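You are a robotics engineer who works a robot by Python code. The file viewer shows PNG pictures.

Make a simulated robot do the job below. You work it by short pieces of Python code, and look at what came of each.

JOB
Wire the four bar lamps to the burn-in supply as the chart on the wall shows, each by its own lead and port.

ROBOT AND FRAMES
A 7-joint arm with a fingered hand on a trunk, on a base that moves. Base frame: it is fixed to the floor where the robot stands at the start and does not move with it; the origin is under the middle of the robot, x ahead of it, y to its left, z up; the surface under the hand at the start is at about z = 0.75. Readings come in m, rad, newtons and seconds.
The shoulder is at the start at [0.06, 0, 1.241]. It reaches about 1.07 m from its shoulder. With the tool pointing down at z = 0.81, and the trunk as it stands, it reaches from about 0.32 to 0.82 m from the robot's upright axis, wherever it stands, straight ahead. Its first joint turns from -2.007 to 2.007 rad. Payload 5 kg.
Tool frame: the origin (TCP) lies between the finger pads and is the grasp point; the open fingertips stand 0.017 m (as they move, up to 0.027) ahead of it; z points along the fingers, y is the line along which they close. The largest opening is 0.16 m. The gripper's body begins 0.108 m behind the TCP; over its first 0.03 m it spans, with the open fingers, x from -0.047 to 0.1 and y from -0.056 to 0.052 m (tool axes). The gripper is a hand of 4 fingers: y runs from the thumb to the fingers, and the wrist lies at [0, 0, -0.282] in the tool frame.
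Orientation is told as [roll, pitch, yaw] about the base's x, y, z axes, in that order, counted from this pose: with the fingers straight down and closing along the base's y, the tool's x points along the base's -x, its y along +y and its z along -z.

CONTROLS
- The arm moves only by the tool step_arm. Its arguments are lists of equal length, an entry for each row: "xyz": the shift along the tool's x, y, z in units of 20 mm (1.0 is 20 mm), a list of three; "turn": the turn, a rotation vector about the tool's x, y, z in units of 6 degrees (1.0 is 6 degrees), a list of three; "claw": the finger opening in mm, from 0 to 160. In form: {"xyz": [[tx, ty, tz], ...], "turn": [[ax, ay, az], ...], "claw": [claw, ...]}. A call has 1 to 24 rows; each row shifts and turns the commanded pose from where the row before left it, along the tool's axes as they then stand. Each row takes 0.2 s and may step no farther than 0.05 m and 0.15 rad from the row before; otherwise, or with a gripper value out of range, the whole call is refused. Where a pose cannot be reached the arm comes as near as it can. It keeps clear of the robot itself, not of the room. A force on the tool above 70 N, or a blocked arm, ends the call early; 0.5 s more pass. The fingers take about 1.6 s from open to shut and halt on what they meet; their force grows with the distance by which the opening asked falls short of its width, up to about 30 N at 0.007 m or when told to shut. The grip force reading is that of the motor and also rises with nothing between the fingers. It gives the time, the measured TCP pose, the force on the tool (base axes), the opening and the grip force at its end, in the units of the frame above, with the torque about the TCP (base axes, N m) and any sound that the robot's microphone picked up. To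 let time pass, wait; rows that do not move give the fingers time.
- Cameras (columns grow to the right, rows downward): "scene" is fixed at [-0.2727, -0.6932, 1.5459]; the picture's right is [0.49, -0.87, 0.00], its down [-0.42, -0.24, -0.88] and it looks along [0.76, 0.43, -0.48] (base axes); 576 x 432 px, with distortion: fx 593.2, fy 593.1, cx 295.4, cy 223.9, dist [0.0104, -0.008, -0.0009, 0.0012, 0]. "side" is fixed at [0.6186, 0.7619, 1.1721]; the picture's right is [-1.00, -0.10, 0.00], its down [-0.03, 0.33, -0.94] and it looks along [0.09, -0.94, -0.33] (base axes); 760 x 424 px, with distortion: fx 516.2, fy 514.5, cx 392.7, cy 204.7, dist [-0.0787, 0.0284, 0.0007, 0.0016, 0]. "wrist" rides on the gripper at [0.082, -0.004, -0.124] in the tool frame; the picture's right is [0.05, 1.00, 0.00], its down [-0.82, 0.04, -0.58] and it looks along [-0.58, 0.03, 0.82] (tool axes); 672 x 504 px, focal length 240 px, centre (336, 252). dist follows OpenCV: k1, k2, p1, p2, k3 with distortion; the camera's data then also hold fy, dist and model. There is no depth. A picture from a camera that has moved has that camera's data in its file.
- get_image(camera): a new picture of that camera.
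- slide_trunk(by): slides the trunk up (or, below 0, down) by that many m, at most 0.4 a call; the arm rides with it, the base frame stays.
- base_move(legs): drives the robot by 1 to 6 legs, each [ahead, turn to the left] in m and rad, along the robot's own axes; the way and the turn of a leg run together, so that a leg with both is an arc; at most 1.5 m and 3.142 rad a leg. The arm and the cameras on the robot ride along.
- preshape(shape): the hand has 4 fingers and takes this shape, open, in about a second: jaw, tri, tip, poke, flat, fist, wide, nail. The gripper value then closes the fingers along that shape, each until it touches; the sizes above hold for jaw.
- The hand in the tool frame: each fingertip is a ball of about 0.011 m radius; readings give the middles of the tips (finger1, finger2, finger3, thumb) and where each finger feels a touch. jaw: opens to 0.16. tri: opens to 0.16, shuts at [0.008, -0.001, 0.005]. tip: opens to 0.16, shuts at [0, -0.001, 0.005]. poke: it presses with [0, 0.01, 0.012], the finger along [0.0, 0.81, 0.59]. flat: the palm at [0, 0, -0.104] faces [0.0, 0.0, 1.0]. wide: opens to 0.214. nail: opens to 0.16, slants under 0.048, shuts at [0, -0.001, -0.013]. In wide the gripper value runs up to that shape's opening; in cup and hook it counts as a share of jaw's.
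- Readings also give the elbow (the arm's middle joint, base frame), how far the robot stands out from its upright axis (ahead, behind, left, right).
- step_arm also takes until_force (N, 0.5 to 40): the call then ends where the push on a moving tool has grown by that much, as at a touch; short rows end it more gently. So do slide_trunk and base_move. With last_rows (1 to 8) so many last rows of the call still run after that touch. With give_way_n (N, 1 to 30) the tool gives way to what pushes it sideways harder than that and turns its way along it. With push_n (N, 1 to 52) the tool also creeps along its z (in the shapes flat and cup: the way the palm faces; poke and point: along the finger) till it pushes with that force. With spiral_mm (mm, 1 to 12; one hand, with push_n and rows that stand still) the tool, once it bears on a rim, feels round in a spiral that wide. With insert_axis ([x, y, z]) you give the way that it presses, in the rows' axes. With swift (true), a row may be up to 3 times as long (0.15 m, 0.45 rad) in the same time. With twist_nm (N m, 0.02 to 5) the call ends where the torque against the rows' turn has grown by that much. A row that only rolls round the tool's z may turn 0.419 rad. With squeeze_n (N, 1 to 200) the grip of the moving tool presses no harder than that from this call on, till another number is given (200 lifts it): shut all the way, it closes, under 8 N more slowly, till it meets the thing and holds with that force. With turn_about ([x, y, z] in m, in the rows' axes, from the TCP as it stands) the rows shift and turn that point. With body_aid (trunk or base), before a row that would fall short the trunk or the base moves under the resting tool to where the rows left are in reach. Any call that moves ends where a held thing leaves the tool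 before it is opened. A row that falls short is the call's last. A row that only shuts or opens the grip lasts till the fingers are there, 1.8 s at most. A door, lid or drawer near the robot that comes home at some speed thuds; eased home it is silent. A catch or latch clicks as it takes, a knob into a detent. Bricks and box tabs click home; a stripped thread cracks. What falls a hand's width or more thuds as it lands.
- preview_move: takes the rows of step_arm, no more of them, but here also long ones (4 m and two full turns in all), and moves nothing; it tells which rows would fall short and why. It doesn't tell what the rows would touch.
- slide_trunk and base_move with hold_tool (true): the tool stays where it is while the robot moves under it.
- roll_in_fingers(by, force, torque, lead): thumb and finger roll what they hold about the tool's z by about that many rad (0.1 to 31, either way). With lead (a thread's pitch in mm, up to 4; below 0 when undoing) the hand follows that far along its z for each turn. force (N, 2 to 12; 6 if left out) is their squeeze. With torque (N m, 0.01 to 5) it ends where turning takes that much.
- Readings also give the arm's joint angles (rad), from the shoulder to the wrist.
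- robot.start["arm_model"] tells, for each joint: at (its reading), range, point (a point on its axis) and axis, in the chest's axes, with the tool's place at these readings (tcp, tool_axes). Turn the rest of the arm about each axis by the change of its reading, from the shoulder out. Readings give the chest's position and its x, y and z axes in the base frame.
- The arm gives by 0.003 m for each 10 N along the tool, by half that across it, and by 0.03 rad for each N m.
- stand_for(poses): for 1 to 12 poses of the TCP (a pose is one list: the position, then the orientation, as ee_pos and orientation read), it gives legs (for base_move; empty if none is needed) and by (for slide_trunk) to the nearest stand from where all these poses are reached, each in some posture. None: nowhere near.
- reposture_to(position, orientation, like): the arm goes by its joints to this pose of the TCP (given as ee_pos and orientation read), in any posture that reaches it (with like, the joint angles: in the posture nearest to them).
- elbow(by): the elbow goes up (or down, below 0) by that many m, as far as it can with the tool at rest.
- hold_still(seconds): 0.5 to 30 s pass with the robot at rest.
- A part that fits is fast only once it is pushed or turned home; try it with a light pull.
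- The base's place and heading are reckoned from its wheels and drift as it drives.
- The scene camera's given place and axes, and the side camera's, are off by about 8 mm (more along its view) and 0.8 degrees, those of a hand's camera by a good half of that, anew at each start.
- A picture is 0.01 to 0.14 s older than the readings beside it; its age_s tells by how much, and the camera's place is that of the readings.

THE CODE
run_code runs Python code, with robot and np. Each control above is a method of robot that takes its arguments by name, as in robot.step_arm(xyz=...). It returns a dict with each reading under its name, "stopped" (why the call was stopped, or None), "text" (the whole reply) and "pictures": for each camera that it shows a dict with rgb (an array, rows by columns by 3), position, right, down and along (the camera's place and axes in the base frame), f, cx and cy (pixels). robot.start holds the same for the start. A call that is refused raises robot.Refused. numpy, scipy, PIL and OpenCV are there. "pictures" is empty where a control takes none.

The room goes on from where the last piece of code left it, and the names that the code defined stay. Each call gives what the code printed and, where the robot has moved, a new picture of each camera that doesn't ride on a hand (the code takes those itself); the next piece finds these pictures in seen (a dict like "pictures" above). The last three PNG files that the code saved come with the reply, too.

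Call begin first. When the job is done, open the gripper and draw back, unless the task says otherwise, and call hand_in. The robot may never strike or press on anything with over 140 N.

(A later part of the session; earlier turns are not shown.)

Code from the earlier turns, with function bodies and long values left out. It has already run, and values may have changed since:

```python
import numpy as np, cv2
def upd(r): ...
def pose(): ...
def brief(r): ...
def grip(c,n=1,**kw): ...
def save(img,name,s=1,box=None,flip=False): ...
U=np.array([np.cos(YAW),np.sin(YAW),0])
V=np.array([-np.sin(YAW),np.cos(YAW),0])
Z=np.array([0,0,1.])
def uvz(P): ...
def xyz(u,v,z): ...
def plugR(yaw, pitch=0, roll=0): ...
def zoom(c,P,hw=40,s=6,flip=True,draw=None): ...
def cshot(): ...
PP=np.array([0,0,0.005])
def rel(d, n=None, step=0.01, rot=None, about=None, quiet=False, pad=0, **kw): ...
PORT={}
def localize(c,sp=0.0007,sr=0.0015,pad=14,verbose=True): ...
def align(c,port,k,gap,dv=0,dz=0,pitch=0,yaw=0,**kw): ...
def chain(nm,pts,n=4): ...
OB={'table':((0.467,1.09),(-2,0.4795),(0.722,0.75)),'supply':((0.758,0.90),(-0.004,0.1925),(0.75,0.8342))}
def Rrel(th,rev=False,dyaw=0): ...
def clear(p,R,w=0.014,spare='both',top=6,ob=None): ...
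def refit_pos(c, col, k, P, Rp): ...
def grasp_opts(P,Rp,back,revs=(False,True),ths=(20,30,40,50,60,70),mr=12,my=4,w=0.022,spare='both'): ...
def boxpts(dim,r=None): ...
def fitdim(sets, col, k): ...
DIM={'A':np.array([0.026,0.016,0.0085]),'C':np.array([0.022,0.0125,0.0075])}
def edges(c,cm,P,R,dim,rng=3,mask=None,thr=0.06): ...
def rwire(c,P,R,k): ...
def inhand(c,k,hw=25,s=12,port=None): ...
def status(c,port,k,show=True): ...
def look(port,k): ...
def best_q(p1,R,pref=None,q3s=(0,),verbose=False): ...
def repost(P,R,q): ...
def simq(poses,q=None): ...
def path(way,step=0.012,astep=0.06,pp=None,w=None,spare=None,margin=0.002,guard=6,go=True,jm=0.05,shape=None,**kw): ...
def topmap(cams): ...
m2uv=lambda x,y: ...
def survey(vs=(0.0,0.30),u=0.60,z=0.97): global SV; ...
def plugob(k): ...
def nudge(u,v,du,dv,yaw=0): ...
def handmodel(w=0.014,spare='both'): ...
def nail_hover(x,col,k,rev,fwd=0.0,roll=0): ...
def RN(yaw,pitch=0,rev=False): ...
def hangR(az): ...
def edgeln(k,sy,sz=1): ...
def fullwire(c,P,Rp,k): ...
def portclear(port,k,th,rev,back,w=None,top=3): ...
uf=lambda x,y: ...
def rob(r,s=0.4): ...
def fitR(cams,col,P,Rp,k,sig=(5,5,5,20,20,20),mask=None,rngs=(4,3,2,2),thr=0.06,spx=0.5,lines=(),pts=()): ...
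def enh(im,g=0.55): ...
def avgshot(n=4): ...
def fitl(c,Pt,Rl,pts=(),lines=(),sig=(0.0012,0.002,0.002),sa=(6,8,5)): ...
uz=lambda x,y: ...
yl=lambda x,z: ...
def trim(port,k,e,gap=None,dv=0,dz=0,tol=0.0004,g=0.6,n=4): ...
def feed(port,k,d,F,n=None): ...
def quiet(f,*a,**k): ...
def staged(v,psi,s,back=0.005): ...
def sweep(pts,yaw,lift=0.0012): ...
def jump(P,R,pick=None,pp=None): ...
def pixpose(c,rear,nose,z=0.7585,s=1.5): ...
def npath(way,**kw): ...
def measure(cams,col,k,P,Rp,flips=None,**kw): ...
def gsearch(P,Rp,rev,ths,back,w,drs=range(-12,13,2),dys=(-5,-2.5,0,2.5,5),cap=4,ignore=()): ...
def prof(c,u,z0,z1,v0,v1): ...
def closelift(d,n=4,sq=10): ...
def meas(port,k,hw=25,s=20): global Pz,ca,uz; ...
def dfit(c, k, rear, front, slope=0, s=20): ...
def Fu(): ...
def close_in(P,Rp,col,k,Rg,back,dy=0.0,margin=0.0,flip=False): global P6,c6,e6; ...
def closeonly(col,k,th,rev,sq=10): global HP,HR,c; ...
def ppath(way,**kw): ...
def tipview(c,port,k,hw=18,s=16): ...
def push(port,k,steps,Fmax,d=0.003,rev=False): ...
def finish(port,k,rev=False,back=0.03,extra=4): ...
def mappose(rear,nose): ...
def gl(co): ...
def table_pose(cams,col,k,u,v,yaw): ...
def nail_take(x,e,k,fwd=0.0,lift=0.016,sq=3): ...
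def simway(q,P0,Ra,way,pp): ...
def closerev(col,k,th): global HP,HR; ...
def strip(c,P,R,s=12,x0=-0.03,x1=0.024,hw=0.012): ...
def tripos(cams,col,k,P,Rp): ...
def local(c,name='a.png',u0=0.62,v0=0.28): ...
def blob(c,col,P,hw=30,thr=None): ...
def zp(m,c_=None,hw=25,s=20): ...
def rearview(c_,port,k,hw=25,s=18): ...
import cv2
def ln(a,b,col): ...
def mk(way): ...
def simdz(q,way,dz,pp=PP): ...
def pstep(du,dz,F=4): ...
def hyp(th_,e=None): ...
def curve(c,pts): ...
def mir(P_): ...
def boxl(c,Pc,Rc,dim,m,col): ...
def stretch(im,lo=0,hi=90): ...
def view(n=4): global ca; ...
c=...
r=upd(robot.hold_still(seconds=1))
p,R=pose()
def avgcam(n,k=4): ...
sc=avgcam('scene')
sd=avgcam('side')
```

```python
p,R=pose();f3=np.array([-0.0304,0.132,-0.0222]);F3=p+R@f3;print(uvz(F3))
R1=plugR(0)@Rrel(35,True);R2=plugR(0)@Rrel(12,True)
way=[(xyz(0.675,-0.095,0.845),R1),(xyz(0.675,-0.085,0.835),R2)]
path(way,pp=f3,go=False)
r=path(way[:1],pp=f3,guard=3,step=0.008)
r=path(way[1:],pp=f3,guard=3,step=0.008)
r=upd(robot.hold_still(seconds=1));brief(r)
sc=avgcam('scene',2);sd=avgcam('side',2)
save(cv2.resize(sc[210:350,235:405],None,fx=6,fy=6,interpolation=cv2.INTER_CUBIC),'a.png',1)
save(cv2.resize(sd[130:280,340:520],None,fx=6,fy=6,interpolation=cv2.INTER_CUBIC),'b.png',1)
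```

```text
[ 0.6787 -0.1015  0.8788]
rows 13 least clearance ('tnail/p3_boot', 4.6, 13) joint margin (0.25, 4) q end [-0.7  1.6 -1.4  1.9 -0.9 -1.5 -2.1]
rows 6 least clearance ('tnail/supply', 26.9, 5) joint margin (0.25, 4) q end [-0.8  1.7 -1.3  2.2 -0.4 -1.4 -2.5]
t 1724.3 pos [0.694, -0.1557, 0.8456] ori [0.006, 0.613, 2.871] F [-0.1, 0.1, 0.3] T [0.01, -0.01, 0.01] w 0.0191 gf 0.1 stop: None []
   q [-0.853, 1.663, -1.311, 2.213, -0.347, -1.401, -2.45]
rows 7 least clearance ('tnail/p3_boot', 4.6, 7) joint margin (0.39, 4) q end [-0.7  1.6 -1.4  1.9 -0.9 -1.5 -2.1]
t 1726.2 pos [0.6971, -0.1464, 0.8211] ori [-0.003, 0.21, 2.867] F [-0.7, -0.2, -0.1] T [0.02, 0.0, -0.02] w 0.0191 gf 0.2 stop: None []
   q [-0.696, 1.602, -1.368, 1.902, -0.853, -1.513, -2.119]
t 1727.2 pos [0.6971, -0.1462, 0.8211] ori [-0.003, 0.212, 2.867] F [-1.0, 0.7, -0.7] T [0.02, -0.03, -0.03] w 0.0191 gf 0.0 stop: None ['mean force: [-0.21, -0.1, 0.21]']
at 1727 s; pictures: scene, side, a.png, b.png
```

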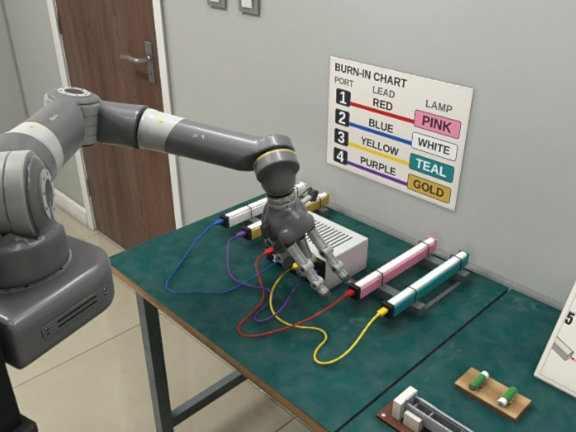

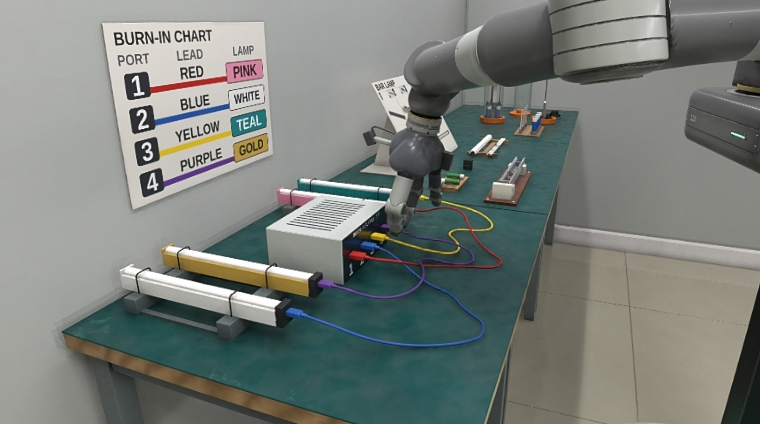

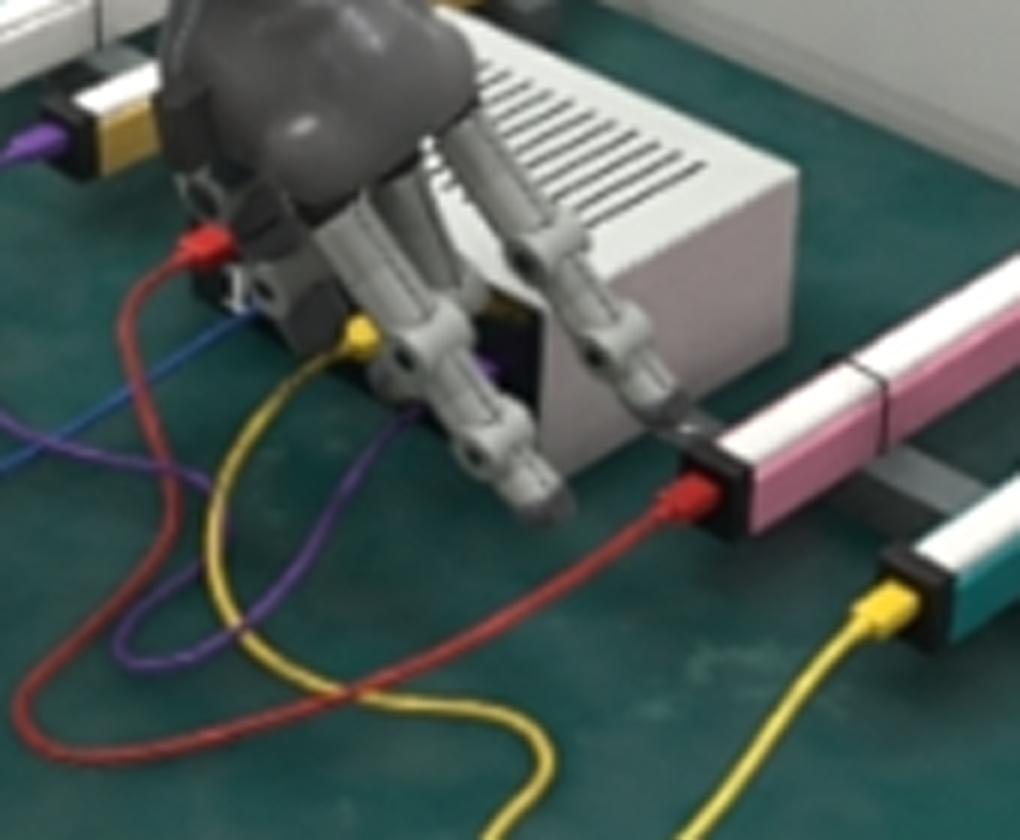

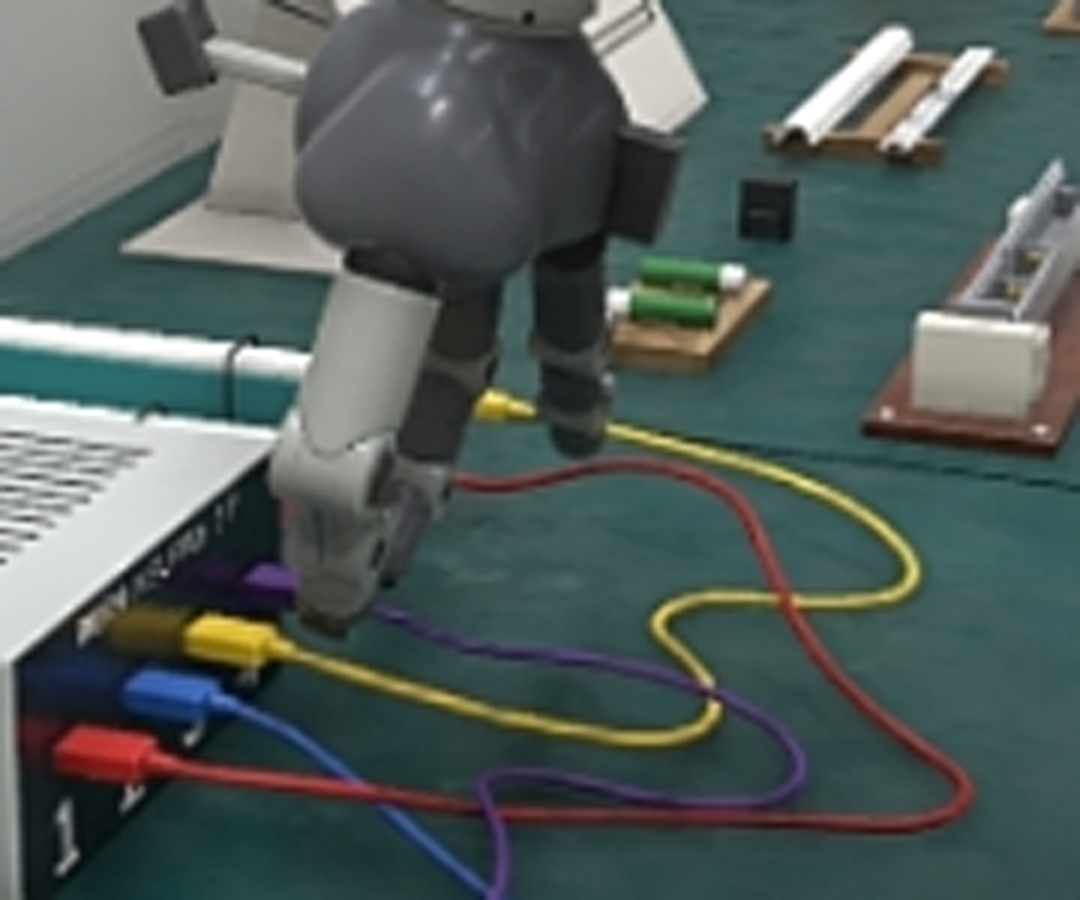

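```python
p,R=pose();r=path([(p+R@PP+Z*0.04+V*0.005,R)],guard=3,step=0.01)
p,R=pose();r=path([(p+R@PP+Z*0.05,R)],guard=3,step=0.015)
r=grip(100,3);brief(r)
Rv=plugR(0)@Rrel(35,True)
path([(xyz(0.675,0.10,0.885),Rv)],go=False)
path([(xyz(0.675,0.10,0.885),Rv),(xyz(0.675,-0.13,0.885),Rv),(xyz(0.675,0.32,0.885),Rv)],go=False)
c=cshot();save(c['rgb'],'a.png',2)
```

```text
rows 5 least clearance ('tnail/p3_boot', 13.2, 1) joint margin (0.64, 4) q end [-0.7  1.5 -1.4  1.9 -0.9 -1.6 -2.1]
t 1729.2 pos [0.6964, -0.1412, 0.8601] ori [-0.003, 0.212, 2.867] F [0.1, -0.7, -0.2] T [-0.01, 0.02, 0.02] w 0.0191 gf 0.0 stop: None []
   q [-0.716, 1.541, -1.421, 1.925, -0.915, -1.546, -2.093]
rows 4 least clearance ('tnail/supply', 43.7, 1) joint margin (0.63, 4) q end [-0.7  1.5 -1.5  1.9 -1.  -1.6 -2.1]
t 1731.7 pos [0.6977, -0.1414, 0.9103] ori [-0.003, 0.212, 2.867] F [-0.2, 0.1, -0.3] T [-0.01, -0.02, 0.0] w 0.0191 gf 0.0 stop: None []
   q [-0.723, 1.473, -1.499, 1.932, -0.983, -1.609, -2.051]
t 1733.2 pos [0.6977, -0.1413, 0.9101] ori [-0.003, 0.212, 2.867] F [-0.2, 0.2, 0.4] T [0.0, 0.01, -0.01] w 0.0981 gf 0.1 stop: None ['mean force: [-0.18, 0.0, -0.4]']
rows 7 least clearance ('tnail/supply', 69.9, 1) joint margin (0.23, 4) q end [-1.1  1.6 -1.4  2.3 -0.5 -1.4 -2.3]
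rows 65 least clearance ('tnail/supply', 69.9, 1) joint margin (0.21, 4) q end [-1.4  1.6 -1.4  2.1 -0.9 -1.  -1.8]
at 1734 s; pictures: scene, side, a.png
```

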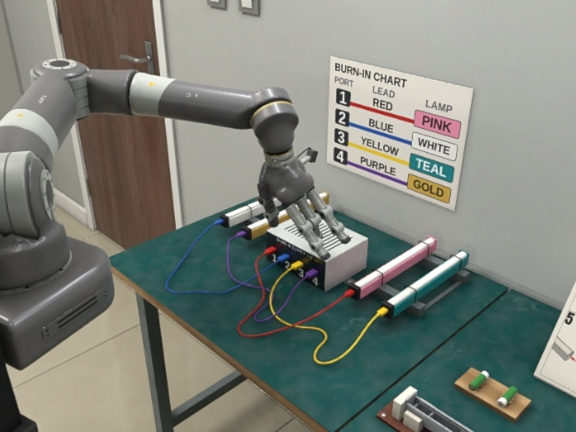

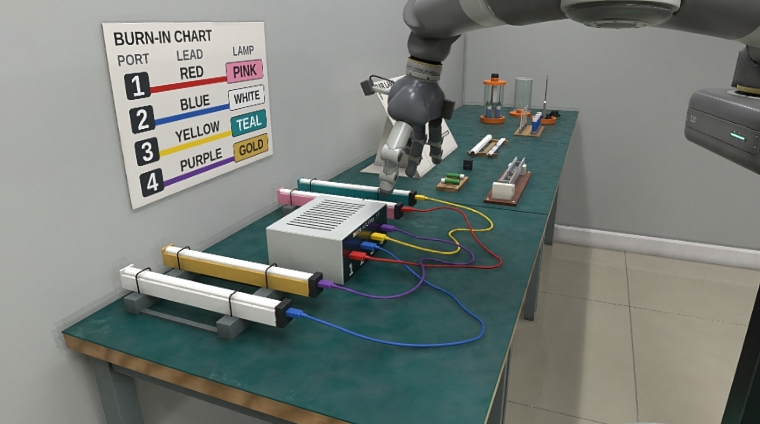

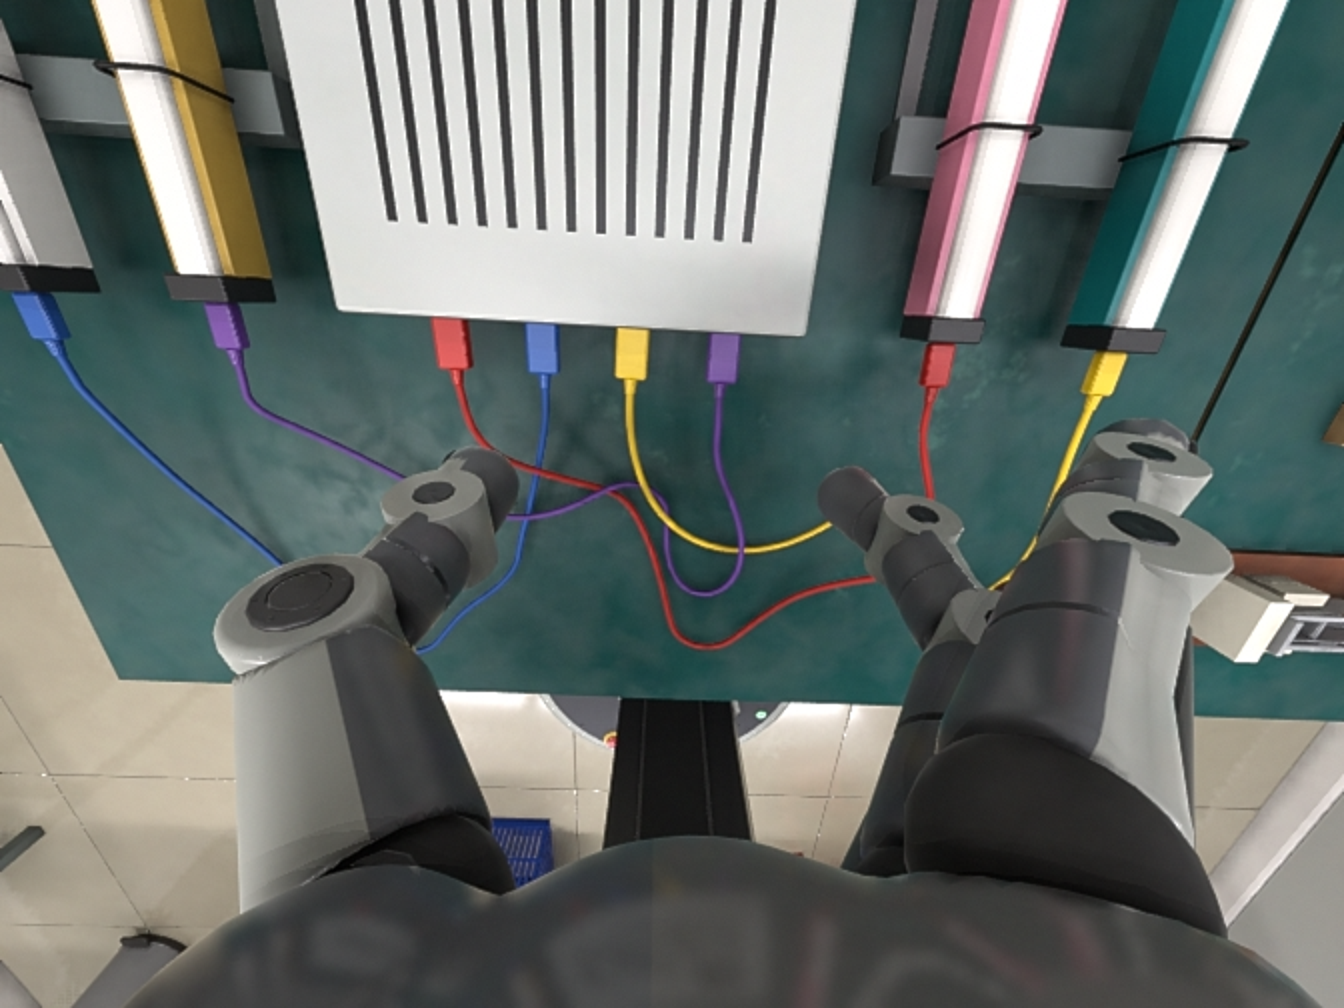

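```python
KIND=dict(p1='A',p2='A',p3='A',p4='A',white='C',gold='C',pink='C',teal='C')
shots={}
for v_,names in [(0.095,['p1','p2','p3','p4']),(-0.13,['pink','teal']),(0.32,['white','gold'])]:
    r=path([(xyz(0.725,v_,0.885),Rv)],guard=3,step=0.02)
    grip(100,2);c=localize(avgshot(4))
    for n_ in names: shots[n_]=c
rows_=[]
for grp in (['p1','p2','p3','p4'],['pink','white','teal','gold']):
    rows_.append(np.hstack([zoom(shots[n_],PORT[n_]-U*DIM[KIND[n_]][0]/2,26,9,flip=False,draw=rwire(shots[n_],PORT[n_]-U*DIM[KIND[n_]][0]/2,plugR(0),KIND[n_])[:1]) for n_ in grp]))
save(np.vstack(rows_),'a.png',1)
rows_=[]
for grp in (['p1','p2','p3','p4'],['pink','white','teal','gold']):
    rows_.append(np.hstack([enh(zoom(shots[n_],PORT[n_]-U*DIM[KIND[n_]][0]/2,26,9,flip=False),0.7) for n_ in grp]))
save(np.vstack(rows_),'b.png',1)
```

```text
rows 7 least clearance ('tnail/supply', 46.2, 7) joint margin (0.37, 4) q end [-1.   1.6 -1.4  2.2 -0.5 -1.3 -2.3]
t 1736.1 pos [0.7211, -0.1028, 0.8878] ori [0.003, 0.603, 2.876] F [-0.4, -0.2, -1.1] T [0.02, 0.02, -0.02] w 0.0981 gf 0.2 stop: None []
   q [-0.963, 1.593, -1.403, 2.187, -0.539, -1.34, -2.314]
loc ['vent', 'vent', 'vent'] shift uvz [2.03 0.42 0.19] rms px 0.06
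rows 12 least clearance ('tnail/supply', 45.2, 1) joint margin (0.36, 4) q end [-0.4  1.6 -1.4  2.1 -0.4 -1.7 -2.6]
t 1748.0 pos [0.6595, -0.3206, 0.8869] ori [0.003, 0.612, 2.872] F [-0.1, -0.1, -0.2] T [0.02, -0.05, -0.02] w 0.0981 gf 0.0 stop: None []
   q [-0.403, 1.585, -1.401, 2.107, -0.356, -1.655, -2.62]
loc ['vent', 'vent'] shift uvz [1.46 0.06 0.34] rms px 0.05
rows 23 least clearance ('tnail/supply', 45.4, 3) joint margin (0.36, 4) q end [-1.3  1.6 -1.4  1.9 -0.9 -1.  -1.8]
t 1768.9 pos [0.7849, 0.1185, 0.8939] ori [-0.003, 0.616, 2.867] F [0.0, -0.2, 0.1] T [-0.01, 0.01, 0.0] w 0.0981 gf 0.1 stop: None []
   q [-1.3, 1.62, -1.428, 1.925, -0.929, -1.037, -1.763]
loc ['vent', 'vent', 'vent'] shift uvz [1.64 0.69 0.12] rms px 0.05
at 1771 s; pictures: scene, side, a.png, b.png
```

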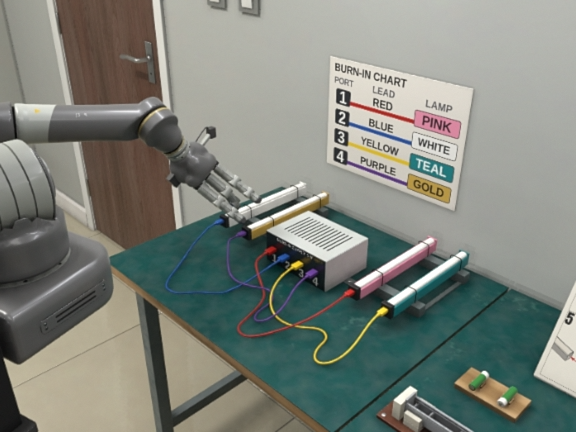

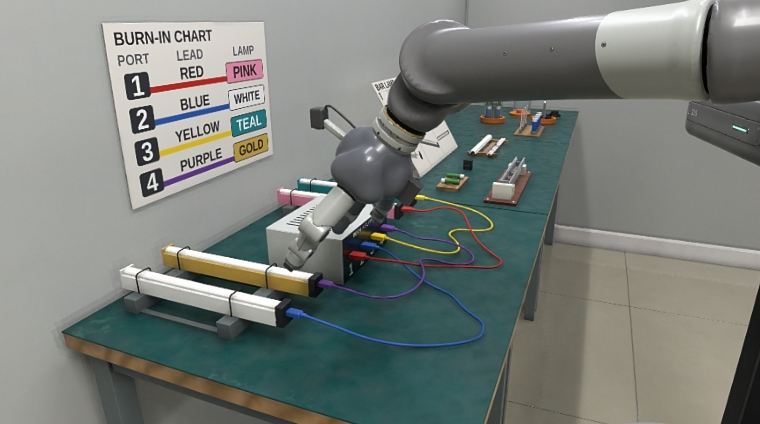

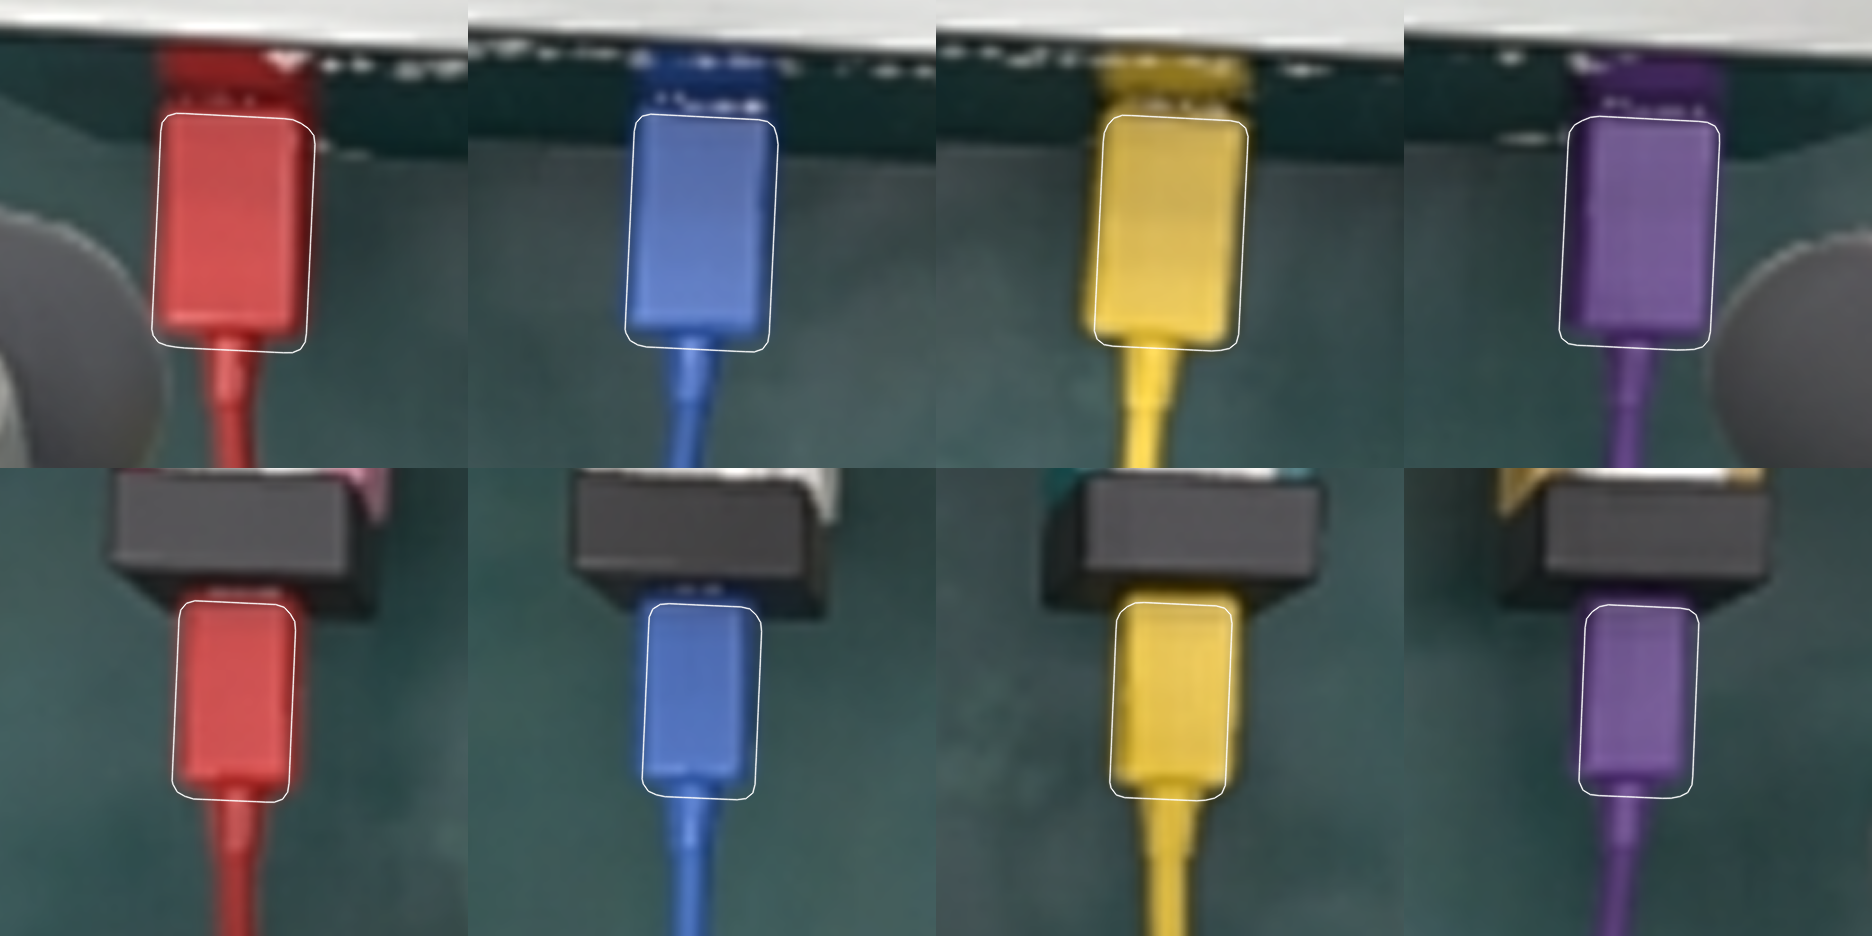

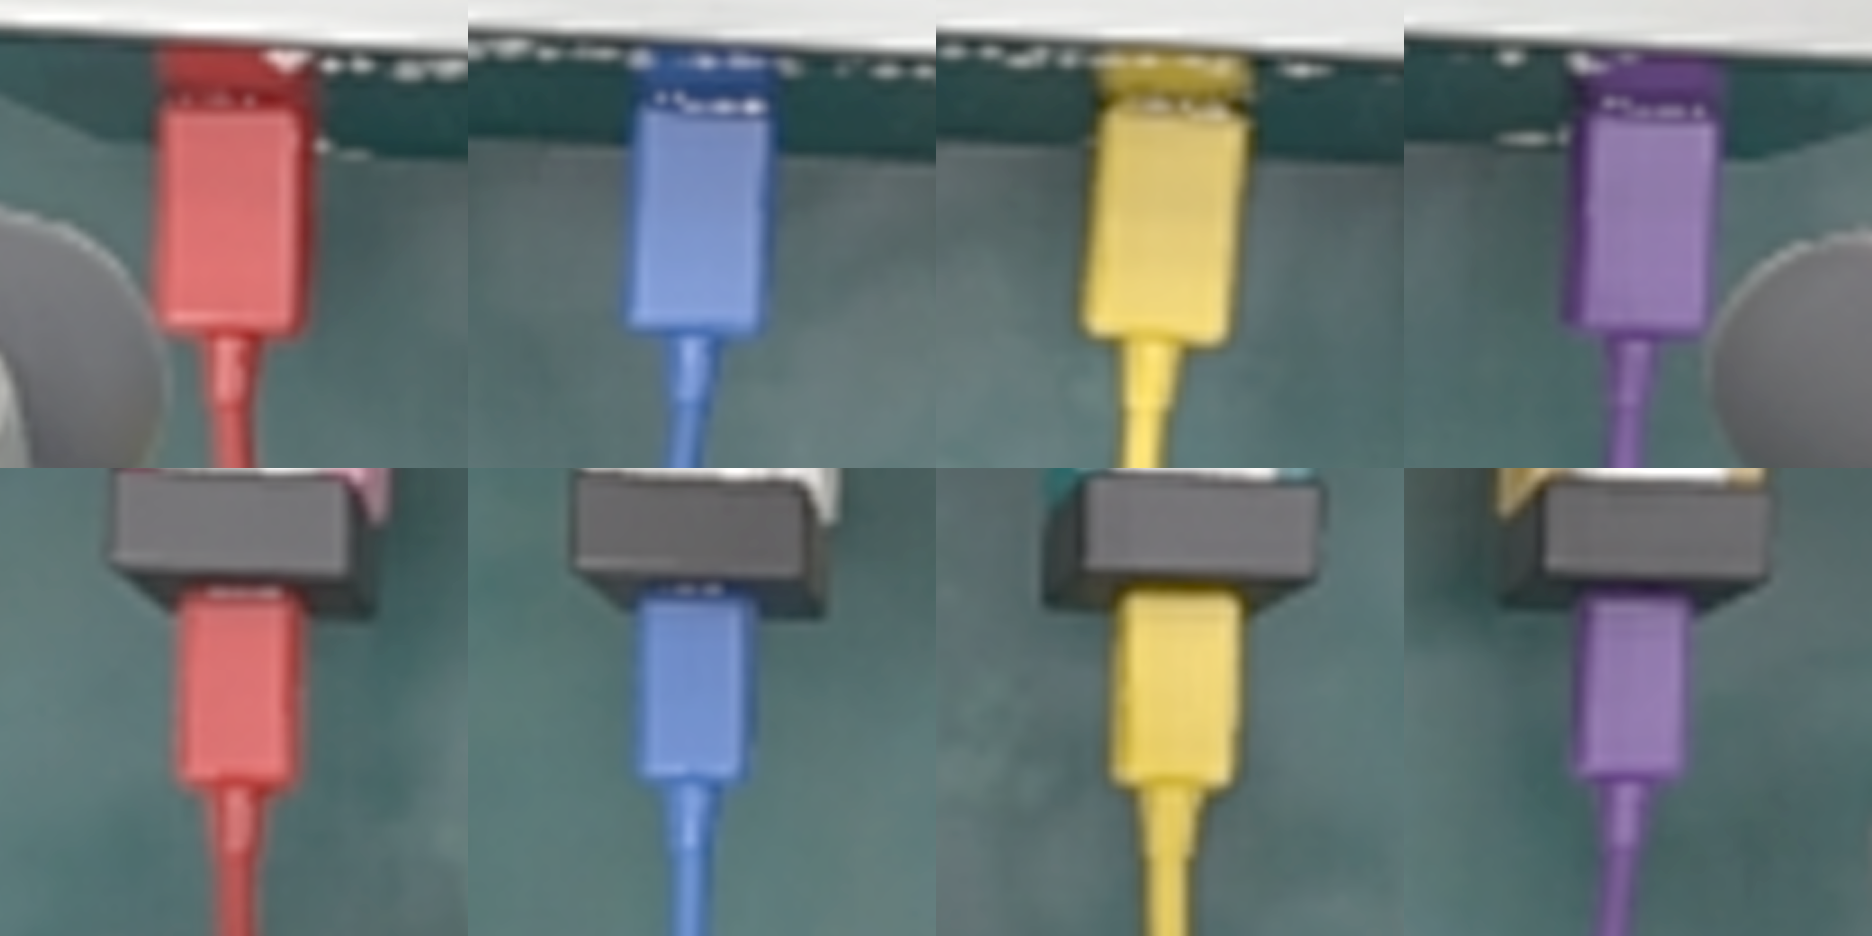

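```python
r=upd(robot.slide_trunk(by=0.12));brief(r)
r=grip(160,3)
way=[(xyz(0.62,0.30,1.02),plugR(0)@Rrel(15,True))]
path(way,go=False)
r=path(way,guard=5,step=0.02)
r=upd(robot.hold_still(seconds=3));brief(r)
sc=avgcam('scene',2);sd=avgcam('side',2)
save(sc,'a.png',2);save(sd,'b.png',2)
s0=robot.start['pictures']
save(np.hstack([s0['scene']['rgb'],sc]),'c.png',1.5 if False else 1)
```

```text
t 1773.3 pos [0.7849, 0.1194, 1.0134] ori [-0.003, 0.614, 2.867] F [0.2, 0.3, -0.5] T [0.02, 0.0, 0.01] w 0.0981 gf 0.1 stop: None []
rows 10 least clearance ('', 99, 0) joint margin (0.54, 4) q end [-1.3  1.4 -1.4  2.  -1.1 -1.3 -1.7]
rows 6 least clearance ('', 99, 0) joint margin (0.54, 4) q end [-1.3  1.4 -1.4  2.  -1.1 -1.3 -1.7]
t 1779.5 pos [0.6777, 0.1198, 1.0258] ori [0.0, 0.262, 2.867] F [-0.1, -0.4, -0.5] T [0.0, 0.01, 0.01] w 0.1593 gf 0.0 stop: None []
   q [-1.304, 1.419, -1.415, 2.023, -1.147, -1.333, -1.662]
t 1782.5 pos [0.6777, 0.1198, 1.0258] ori [0.0, 0.26, 2.867] F [0.6, 0.2, 0.4] T [-0.02, 0.0, -0.01] w 0.1593 gf 0.0 stop: None ['mean force: [0.15, 0.04, 0.12]']
at 1783 s; pictures: scene, side, a.png, b.png, c.png
```

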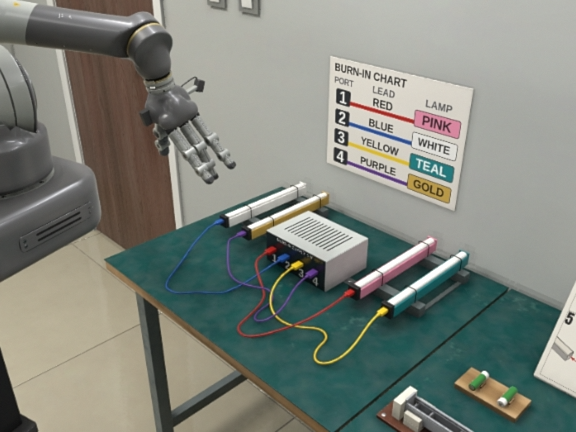

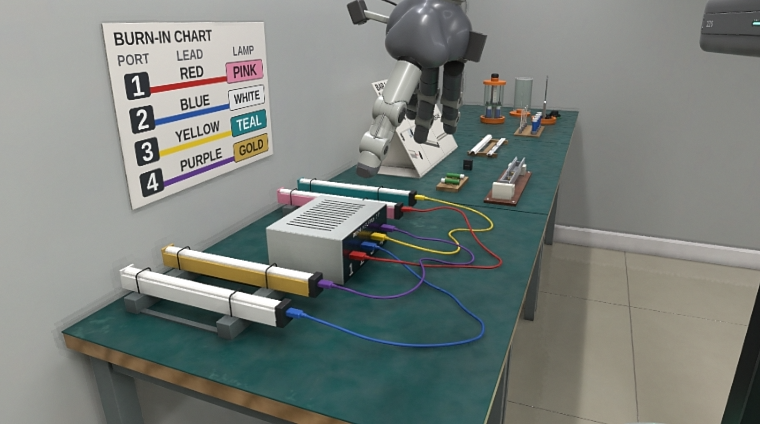

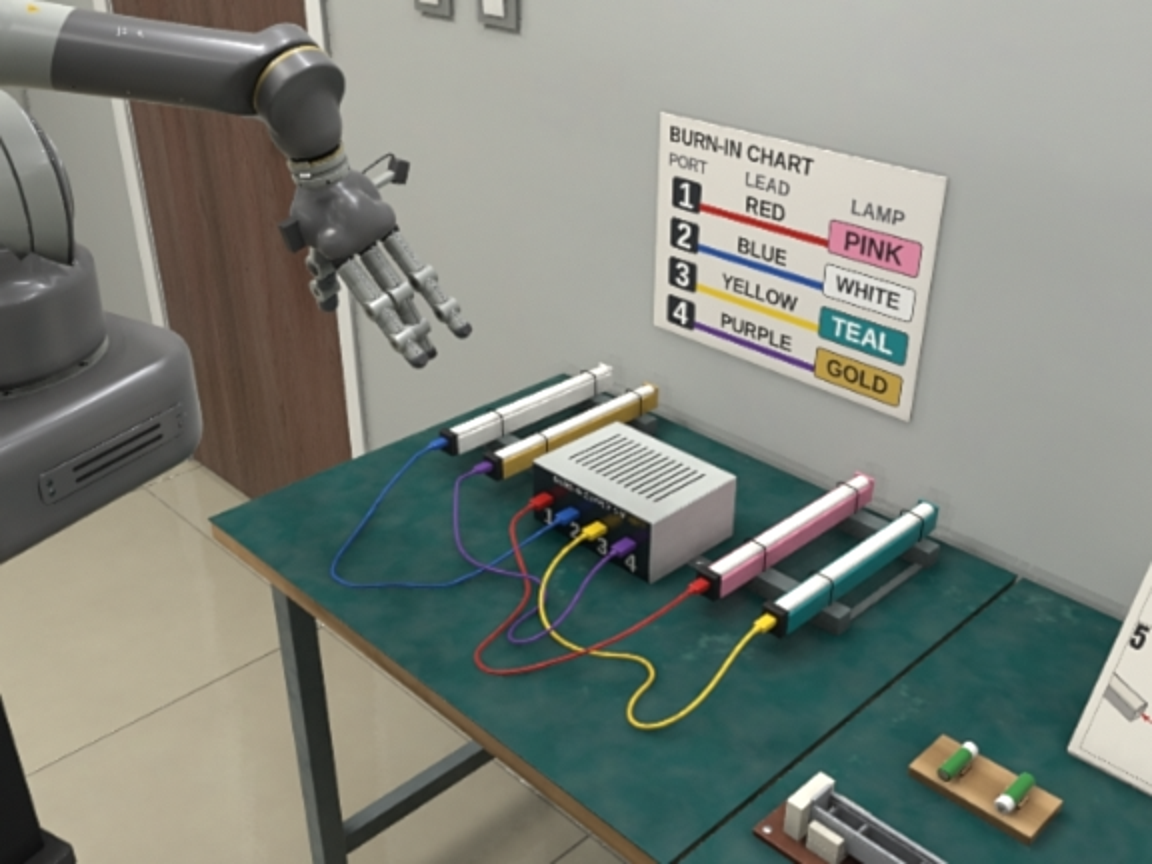

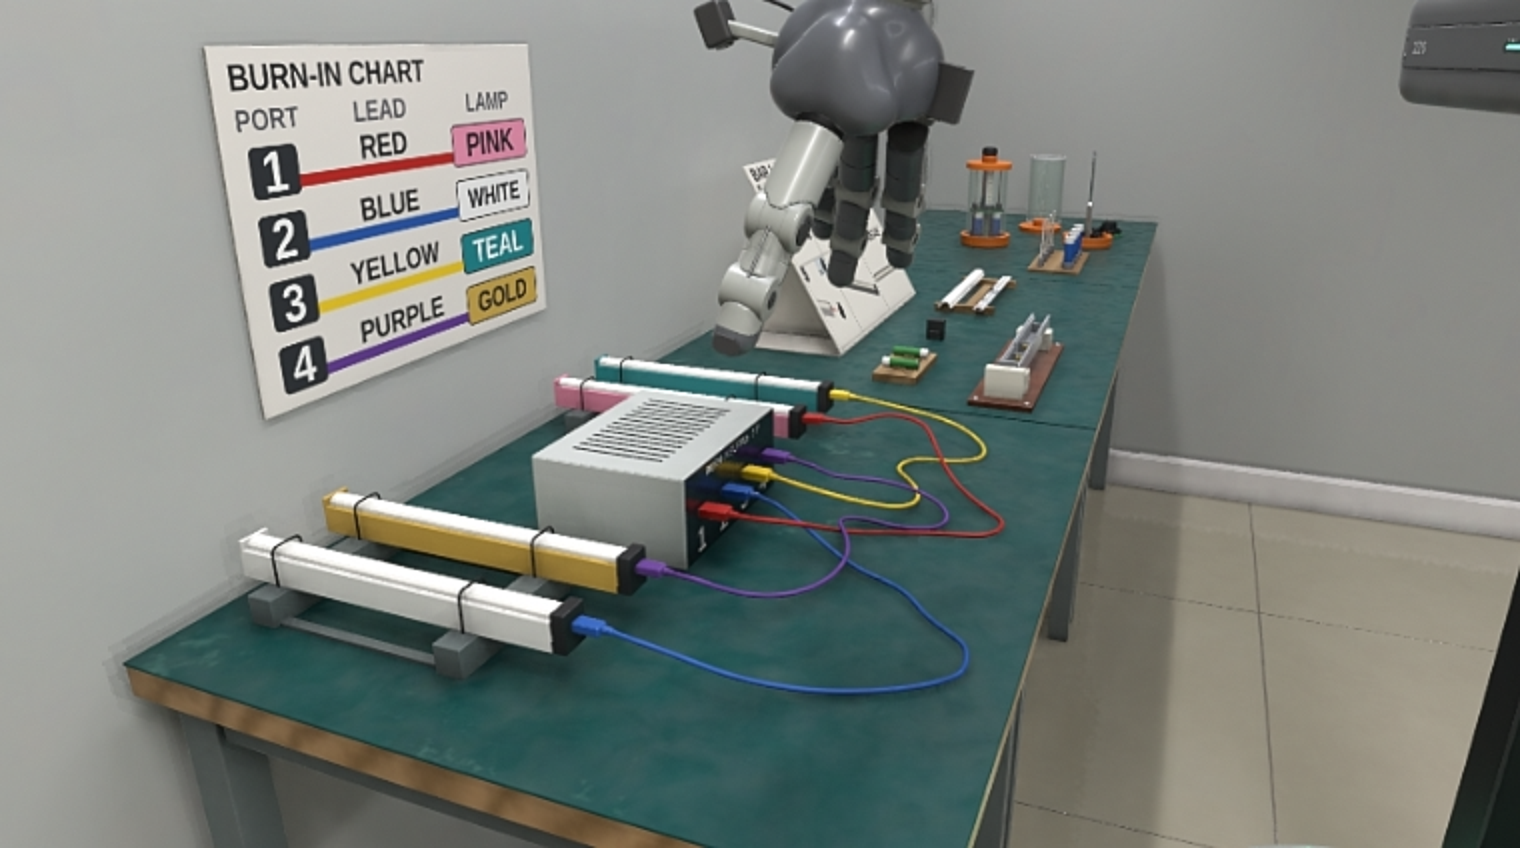

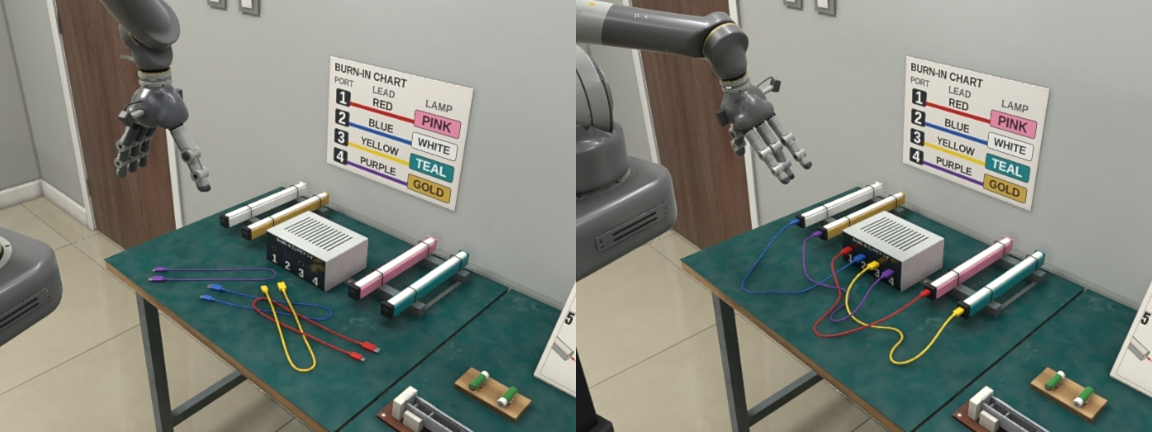

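Request:
hand_in()

```text
Handed in.
```

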